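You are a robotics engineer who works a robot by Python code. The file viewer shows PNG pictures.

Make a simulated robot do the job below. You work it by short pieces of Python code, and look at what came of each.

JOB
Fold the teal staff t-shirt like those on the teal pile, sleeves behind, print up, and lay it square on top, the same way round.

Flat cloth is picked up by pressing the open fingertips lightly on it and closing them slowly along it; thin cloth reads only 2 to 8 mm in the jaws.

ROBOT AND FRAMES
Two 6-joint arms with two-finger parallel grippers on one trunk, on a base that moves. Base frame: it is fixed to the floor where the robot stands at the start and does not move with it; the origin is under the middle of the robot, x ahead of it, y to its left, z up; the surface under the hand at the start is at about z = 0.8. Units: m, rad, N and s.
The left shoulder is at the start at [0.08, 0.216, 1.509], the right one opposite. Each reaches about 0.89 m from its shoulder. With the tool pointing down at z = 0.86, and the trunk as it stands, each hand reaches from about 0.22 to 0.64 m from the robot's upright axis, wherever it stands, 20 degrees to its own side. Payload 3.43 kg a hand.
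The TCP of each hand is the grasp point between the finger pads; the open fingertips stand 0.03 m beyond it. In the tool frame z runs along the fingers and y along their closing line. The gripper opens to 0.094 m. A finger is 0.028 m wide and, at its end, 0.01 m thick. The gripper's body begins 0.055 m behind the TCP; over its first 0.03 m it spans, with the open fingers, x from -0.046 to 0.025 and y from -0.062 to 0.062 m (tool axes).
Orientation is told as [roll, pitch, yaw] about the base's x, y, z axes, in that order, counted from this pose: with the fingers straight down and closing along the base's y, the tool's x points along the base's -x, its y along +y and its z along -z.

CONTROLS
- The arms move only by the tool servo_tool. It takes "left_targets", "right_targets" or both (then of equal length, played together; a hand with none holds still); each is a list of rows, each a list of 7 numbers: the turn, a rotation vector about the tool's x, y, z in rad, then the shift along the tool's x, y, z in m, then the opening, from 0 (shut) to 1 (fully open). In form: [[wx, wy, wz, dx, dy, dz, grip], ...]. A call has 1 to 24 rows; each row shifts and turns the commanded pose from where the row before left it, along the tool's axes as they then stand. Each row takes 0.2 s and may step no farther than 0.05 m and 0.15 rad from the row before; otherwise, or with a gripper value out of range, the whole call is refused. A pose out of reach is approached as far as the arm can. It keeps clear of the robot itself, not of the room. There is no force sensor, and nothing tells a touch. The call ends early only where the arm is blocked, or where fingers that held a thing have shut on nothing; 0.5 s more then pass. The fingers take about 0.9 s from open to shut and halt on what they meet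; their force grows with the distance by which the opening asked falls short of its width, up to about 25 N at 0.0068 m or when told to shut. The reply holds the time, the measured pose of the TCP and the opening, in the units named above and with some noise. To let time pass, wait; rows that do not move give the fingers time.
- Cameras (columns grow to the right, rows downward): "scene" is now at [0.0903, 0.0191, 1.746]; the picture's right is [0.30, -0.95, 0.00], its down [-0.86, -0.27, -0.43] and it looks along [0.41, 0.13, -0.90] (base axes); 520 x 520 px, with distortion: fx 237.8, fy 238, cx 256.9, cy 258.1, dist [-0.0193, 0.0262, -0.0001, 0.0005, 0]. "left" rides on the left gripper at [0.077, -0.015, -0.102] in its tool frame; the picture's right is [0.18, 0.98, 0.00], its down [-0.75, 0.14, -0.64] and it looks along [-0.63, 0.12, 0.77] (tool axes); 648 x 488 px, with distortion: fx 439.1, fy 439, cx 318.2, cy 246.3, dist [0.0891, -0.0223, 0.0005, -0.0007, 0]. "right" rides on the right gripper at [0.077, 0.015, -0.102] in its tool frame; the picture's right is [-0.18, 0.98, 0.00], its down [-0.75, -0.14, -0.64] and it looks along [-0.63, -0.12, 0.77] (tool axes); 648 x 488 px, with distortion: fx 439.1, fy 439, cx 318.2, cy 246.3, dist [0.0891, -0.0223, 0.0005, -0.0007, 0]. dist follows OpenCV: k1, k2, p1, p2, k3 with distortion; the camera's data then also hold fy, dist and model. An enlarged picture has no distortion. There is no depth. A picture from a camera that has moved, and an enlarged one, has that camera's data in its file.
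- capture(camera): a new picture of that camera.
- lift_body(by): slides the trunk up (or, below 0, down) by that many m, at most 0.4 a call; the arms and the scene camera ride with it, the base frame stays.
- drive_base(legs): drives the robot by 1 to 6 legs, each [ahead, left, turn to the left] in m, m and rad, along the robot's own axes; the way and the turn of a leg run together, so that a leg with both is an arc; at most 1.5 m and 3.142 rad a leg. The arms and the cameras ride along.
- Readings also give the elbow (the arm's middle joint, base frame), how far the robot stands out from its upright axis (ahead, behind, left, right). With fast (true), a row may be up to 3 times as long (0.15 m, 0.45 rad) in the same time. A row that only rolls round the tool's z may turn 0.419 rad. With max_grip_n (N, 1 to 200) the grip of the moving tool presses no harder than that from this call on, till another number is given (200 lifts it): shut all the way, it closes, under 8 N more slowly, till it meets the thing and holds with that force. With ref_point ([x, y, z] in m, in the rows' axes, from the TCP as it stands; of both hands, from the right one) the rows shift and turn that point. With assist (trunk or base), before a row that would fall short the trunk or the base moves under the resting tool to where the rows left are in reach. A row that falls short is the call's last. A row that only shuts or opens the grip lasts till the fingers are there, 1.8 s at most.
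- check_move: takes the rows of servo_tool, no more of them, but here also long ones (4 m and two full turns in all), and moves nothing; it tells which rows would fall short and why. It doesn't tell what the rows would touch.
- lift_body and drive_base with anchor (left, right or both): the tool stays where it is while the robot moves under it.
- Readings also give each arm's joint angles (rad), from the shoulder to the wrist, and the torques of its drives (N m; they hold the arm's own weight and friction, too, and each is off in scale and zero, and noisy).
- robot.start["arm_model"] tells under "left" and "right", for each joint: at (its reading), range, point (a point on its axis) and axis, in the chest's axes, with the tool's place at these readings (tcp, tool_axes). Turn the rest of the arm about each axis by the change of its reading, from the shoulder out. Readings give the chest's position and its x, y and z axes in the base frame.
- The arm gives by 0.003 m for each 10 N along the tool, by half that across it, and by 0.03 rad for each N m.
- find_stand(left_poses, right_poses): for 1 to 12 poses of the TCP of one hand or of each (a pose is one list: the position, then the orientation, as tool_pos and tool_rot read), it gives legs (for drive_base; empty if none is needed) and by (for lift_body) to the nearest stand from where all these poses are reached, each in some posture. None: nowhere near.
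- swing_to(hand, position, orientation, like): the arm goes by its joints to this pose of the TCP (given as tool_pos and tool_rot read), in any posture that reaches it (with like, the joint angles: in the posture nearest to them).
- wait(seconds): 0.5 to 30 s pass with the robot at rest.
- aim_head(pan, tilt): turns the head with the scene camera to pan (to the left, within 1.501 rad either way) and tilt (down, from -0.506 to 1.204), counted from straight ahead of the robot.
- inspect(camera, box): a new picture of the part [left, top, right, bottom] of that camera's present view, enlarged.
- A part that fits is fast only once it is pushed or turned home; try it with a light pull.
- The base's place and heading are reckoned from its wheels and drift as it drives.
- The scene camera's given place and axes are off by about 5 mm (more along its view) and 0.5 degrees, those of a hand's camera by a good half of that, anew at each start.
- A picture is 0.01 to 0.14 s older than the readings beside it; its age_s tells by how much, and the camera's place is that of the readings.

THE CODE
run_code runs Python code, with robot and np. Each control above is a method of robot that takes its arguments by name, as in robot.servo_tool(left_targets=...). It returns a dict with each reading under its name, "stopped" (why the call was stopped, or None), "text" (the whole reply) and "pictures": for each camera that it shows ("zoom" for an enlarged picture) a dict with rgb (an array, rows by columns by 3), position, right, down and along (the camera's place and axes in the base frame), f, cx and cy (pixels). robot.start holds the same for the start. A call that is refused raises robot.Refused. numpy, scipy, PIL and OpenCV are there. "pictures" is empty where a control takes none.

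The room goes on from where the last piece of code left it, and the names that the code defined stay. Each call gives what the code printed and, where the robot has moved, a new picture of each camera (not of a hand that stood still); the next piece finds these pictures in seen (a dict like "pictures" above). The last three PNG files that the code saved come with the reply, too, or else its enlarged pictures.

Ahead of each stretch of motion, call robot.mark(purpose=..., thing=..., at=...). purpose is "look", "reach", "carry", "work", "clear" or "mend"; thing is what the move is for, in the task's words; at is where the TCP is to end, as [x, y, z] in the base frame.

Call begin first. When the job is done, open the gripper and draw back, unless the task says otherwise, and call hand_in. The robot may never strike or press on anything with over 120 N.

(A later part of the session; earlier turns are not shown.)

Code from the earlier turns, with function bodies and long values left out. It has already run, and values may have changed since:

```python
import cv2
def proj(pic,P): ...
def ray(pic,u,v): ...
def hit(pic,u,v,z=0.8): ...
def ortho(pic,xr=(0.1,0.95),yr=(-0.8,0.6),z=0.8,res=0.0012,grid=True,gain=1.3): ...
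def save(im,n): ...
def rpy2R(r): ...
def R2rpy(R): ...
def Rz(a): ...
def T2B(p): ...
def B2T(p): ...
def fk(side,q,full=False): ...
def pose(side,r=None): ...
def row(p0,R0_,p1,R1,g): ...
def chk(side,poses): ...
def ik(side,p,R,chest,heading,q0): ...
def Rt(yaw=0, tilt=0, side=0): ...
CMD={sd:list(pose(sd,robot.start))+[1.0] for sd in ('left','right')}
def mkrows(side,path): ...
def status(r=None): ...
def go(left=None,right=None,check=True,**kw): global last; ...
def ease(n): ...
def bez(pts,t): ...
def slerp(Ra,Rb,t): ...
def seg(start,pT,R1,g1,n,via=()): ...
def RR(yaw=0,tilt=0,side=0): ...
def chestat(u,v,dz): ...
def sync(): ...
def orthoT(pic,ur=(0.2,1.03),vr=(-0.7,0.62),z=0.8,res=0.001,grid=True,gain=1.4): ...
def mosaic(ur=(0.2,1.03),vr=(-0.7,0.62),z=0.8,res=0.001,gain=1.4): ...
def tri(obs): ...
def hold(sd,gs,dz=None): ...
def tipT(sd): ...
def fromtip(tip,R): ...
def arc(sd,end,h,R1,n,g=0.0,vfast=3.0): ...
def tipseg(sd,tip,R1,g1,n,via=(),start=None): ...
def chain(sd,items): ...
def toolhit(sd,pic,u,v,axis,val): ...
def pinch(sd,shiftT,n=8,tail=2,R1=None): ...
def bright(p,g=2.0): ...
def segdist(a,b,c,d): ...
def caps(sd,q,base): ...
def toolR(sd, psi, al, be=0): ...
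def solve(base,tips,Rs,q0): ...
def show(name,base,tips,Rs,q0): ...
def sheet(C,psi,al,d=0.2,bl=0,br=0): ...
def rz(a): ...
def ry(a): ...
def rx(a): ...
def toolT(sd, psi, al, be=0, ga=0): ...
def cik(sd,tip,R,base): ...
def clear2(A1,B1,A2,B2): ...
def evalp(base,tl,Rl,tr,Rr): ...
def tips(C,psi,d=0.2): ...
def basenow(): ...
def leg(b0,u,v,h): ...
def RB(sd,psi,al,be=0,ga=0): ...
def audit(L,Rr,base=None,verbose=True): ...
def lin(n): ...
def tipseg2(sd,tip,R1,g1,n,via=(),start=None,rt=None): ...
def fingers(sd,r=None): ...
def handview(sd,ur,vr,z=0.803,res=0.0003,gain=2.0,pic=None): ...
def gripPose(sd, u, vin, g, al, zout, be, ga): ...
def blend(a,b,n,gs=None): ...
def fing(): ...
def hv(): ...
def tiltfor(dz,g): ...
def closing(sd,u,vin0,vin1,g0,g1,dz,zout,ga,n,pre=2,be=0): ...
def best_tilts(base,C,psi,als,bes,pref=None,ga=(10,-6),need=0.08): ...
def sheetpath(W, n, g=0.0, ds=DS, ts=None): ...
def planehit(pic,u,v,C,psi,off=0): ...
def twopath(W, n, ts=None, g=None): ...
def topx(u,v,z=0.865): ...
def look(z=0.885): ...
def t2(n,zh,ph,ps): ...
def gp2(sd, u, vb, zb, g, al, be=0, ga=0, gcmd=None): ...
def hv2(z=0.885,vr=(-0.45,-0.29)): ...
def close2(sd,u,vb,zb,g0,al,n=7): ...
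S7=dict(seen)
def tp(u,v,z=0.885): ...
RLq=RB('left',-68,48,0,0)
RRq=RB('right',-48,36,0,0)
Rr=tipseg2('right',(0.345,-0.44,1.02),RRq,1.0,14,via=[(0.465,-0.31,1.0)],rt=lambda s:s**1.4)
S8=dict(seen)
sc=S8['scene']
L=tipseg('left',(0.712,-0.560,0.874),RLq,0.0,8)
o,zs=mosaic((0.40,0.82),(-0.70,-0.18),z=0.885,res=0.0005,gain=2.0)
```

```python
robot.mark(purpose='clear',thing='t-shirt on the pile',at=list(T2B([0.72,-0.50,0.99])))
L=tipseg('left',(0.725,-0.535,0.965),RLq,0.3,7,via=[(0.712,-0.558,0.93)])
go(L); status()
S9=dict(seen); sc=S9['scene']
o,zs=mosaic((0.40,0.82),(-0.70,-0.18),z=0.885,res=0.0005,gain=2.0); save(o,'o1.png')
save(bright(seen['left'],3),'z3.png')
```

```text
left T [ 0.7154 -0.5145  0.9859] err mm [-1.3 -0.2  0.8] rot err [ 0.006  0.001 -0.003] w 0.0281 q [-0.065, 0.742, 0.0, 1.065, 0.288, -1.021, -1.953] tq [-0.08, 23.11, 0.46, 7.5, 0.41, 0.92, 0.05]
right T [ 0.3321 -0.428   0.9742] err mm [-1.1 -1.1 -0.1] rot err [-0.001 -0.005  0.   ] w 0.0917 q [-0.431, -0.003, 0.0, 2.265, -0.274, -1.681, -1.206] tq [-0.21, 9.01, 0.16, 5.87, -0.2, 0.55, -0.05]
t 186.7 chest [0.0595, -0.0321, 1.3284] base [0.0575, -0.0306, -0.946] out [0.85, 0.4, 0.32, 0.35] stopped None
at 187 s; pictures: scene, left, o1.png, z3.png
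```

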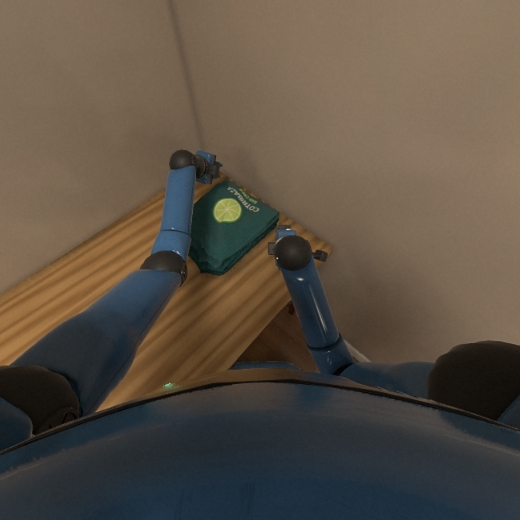

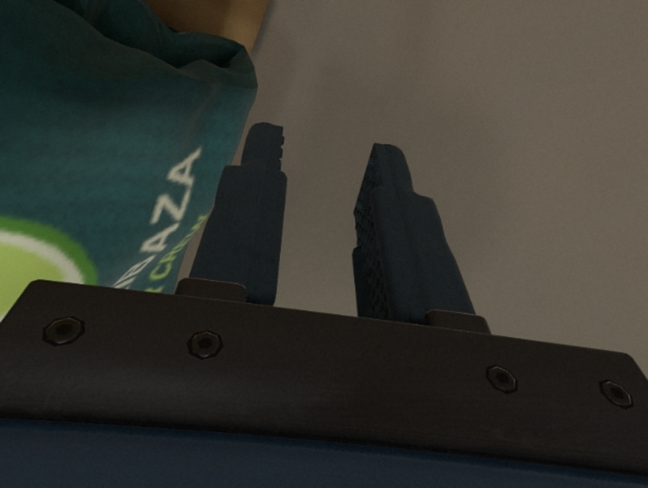

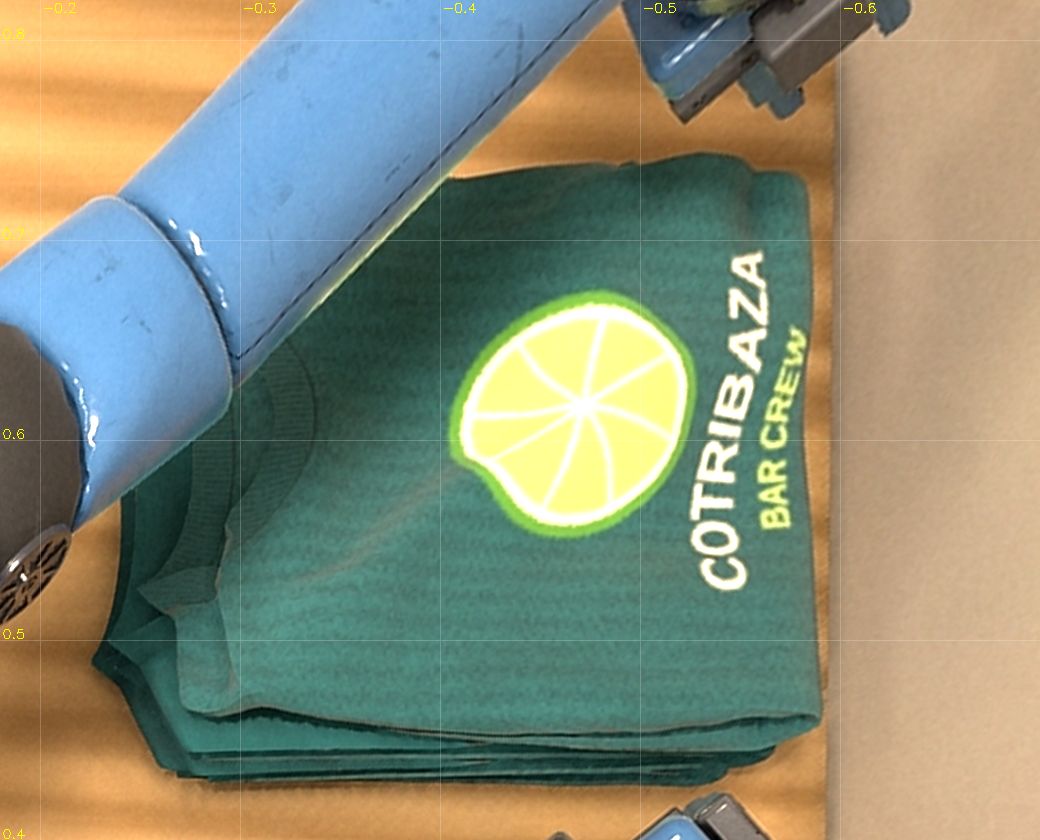

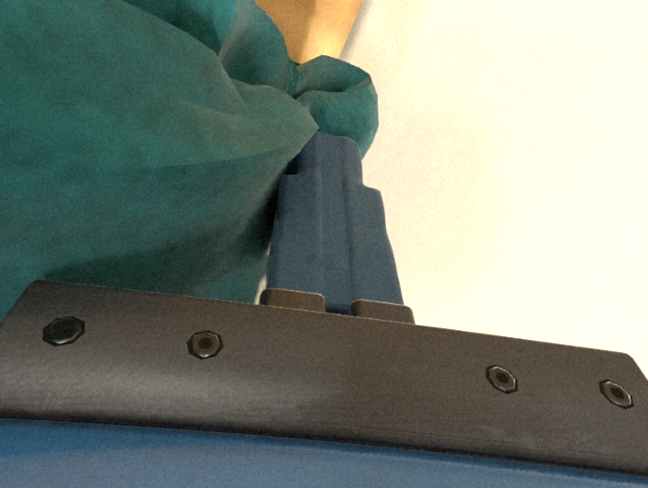

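```python
S9=dict(seen); sc=S9['scene']
print('A foot',tri([(S9['left'],201,148),(sc,*tp(0.694,-0.561))]))
robot.mark(purpose='clear',thing='t-shirt on the pile',at=list(T2B([0.70,-0.12,1.03])))
L=tipseg2('left',(0.72,-0.13,1.0),RB('left',-60,35,0,0),1.0,14,via=[(0.76,-0.40,1.01)])
audit(L[::4]+L[-1:],[CMD['right']]*5)
go(L); status()
o,zs=mosaic((0.40,0.82),(-0.70,-0.18),z=0.88,res=0.0005,gain=2.0)
# outline of the pile's top, as measured earlier at z=0.85 in this stand
pile=[(0.461,-0.288),(0.516,-0.243),(0.59,-0.256),(0.662,-0.241),(0.733,-0.282),(0.739,-0.33),(0.735,-0.598),(0.60,-0.604),(0.466,-0.598)]
cv2.polylines(o,[np.array([[(-0.18-v)/0.0005,(0.82-u)/0.0005] for u,v in pile]).round().astype(np.int32)],True,(255,0,0),1)
save(o,'o1.png')
r=robot.inspect(camera='scene',box=[172,168,292,288]); save(cv2.resize(bright(r['pictures']['zoom'],2.3),None,fx=1.8,fy=1.8,interpolation=cv2.INTER_CUBIC),'z1.png')
```

```text
A foot (array([ 0.69682704, -0.56310405,  0.88100617]), [array([1. , 0.2]), array([-0. ,  0.1])])
0 m 0.24 cl 0.187 L 0.618 0.358 [-0.06  0.73  1.1   0.28 -1.05 -1.94] [-0.43 -0.    2.26 -0.28 -1.69 -1.2 ]
1 m 0.24 cl 0.221 L 0.565 0.358 [ 0.05  0.61  1.42  0.28 -1.32 -1.94] [-0.43 -0.    2.26 -0.28 -1.69 -1.2 ]
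2 m 0.24 cl 0.266 L 0.481 0.358 [ 0.27  0.43  1.8   0.36 -1.63 -2.01] [-0.43 -0.    2.26 -0.28 -1.69 -1.2 ]
3 m 0.13 cl 0.295 L 0.420 0.358 [ 0.52  0.31  2.04  0.45 -1.85 -2.12] [-0.43 -0.    2.26 -0.28 -1.69 -1.2 ]
4 m 0.09 cl 0.299 L 0.412 0.358 [ 0.57  0.29  2.07  0.46 -1.89 -2.14] [-0.43 -0.    2.26 -0.28 -1.69 -1.2 ]
left max turn 0.076 step 0.145
right max turn 0.000 step 0.000
left T [ 0.7102 -0.1151  1.0258] err mm [-1.2 -0.   1.2] rot err [0.002 0.001 0.   ] w 0.094 q [0.571, 0.291, 0.0, 2.079, 0.459, -1.894, -2.14] tq [-0.49, 14.58, 0.64, 5.95, 0.35, 0.6, 0.11]
right T [ 0.332  -0.4279  0.9743] err mm [-1.2 -1.   0. ] rot err [-0.001 -0.005  0.   ] w 0.0917 q [-0.431, -0.003, 0.0, 2.265, -0.274, -1.681, -1.206] tq [-0.26, 8.55, -0.43, 5.32, -0.12, 0.54, -0.08]
t 190.0 chest [0.0594, -0.0319, 1.3284] base [0.0575, -0.0306, -0.946] out [0.58, 0.4, 0.52, 0.35] stopped None
at 190 s; pictures: scene, left, o1.png, z1.png
```

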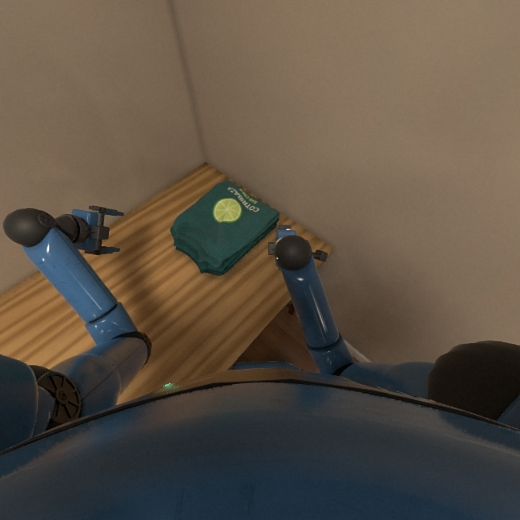

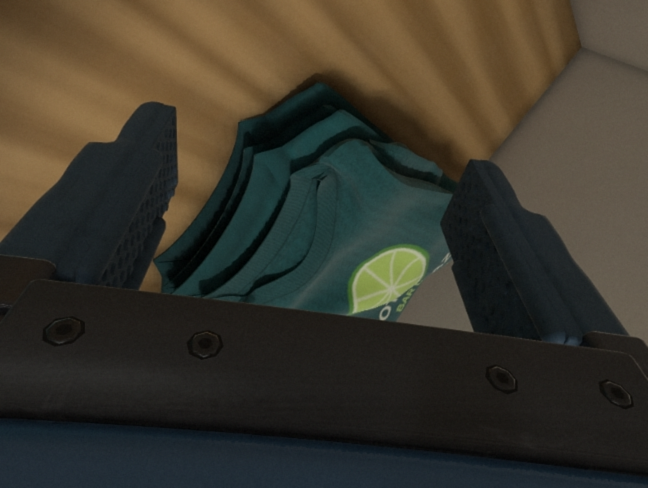

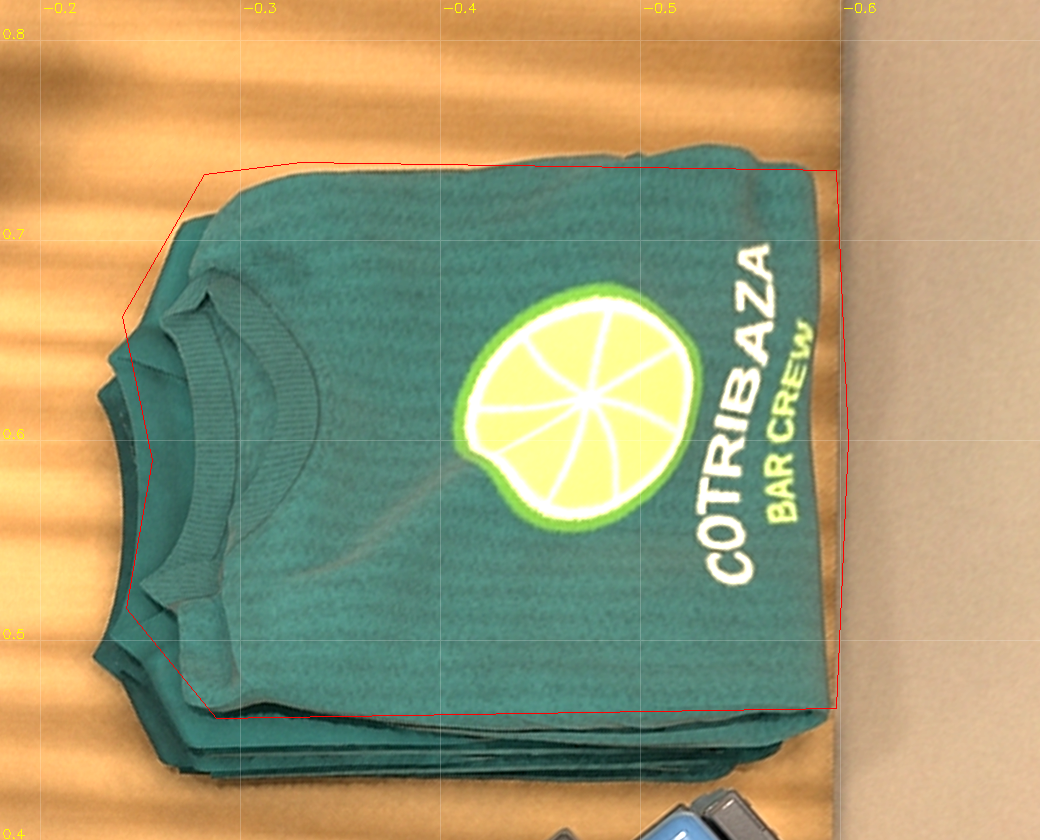

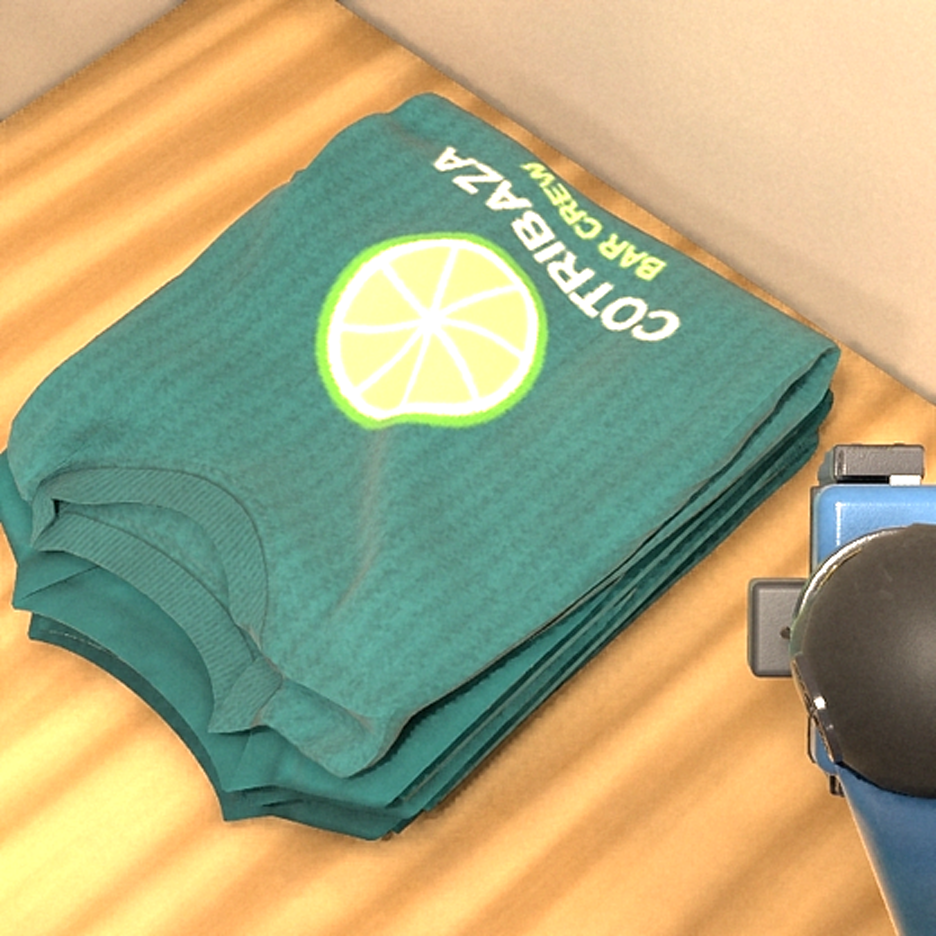

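```python
o,zs=mosaic((0.2,1.03),(-0.75,0.0),z=0.8,res=0.001,gain=1.6); save(o,'o1.png')
r=robot.capture(camera='right'); save(bright(r['pictures']['right'],1.8),'z2.png')
```

```text
at 190 s; pictures: o1.png, z2.png
```

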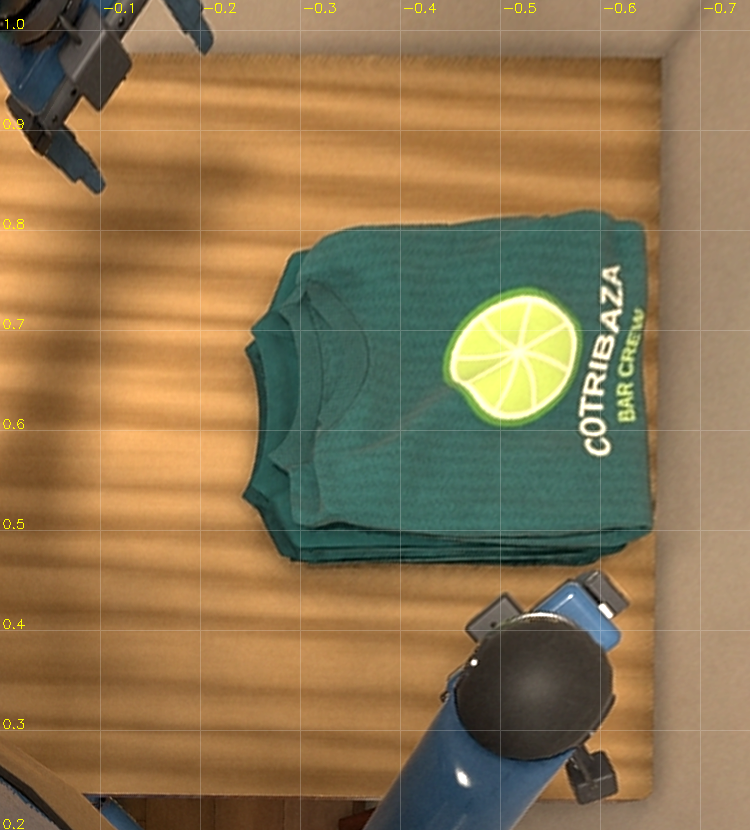

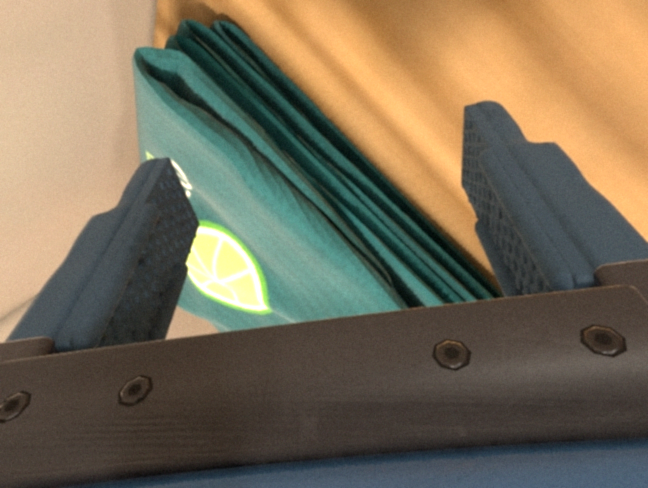

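Request:
hand_in()

```text
Handed in.
```

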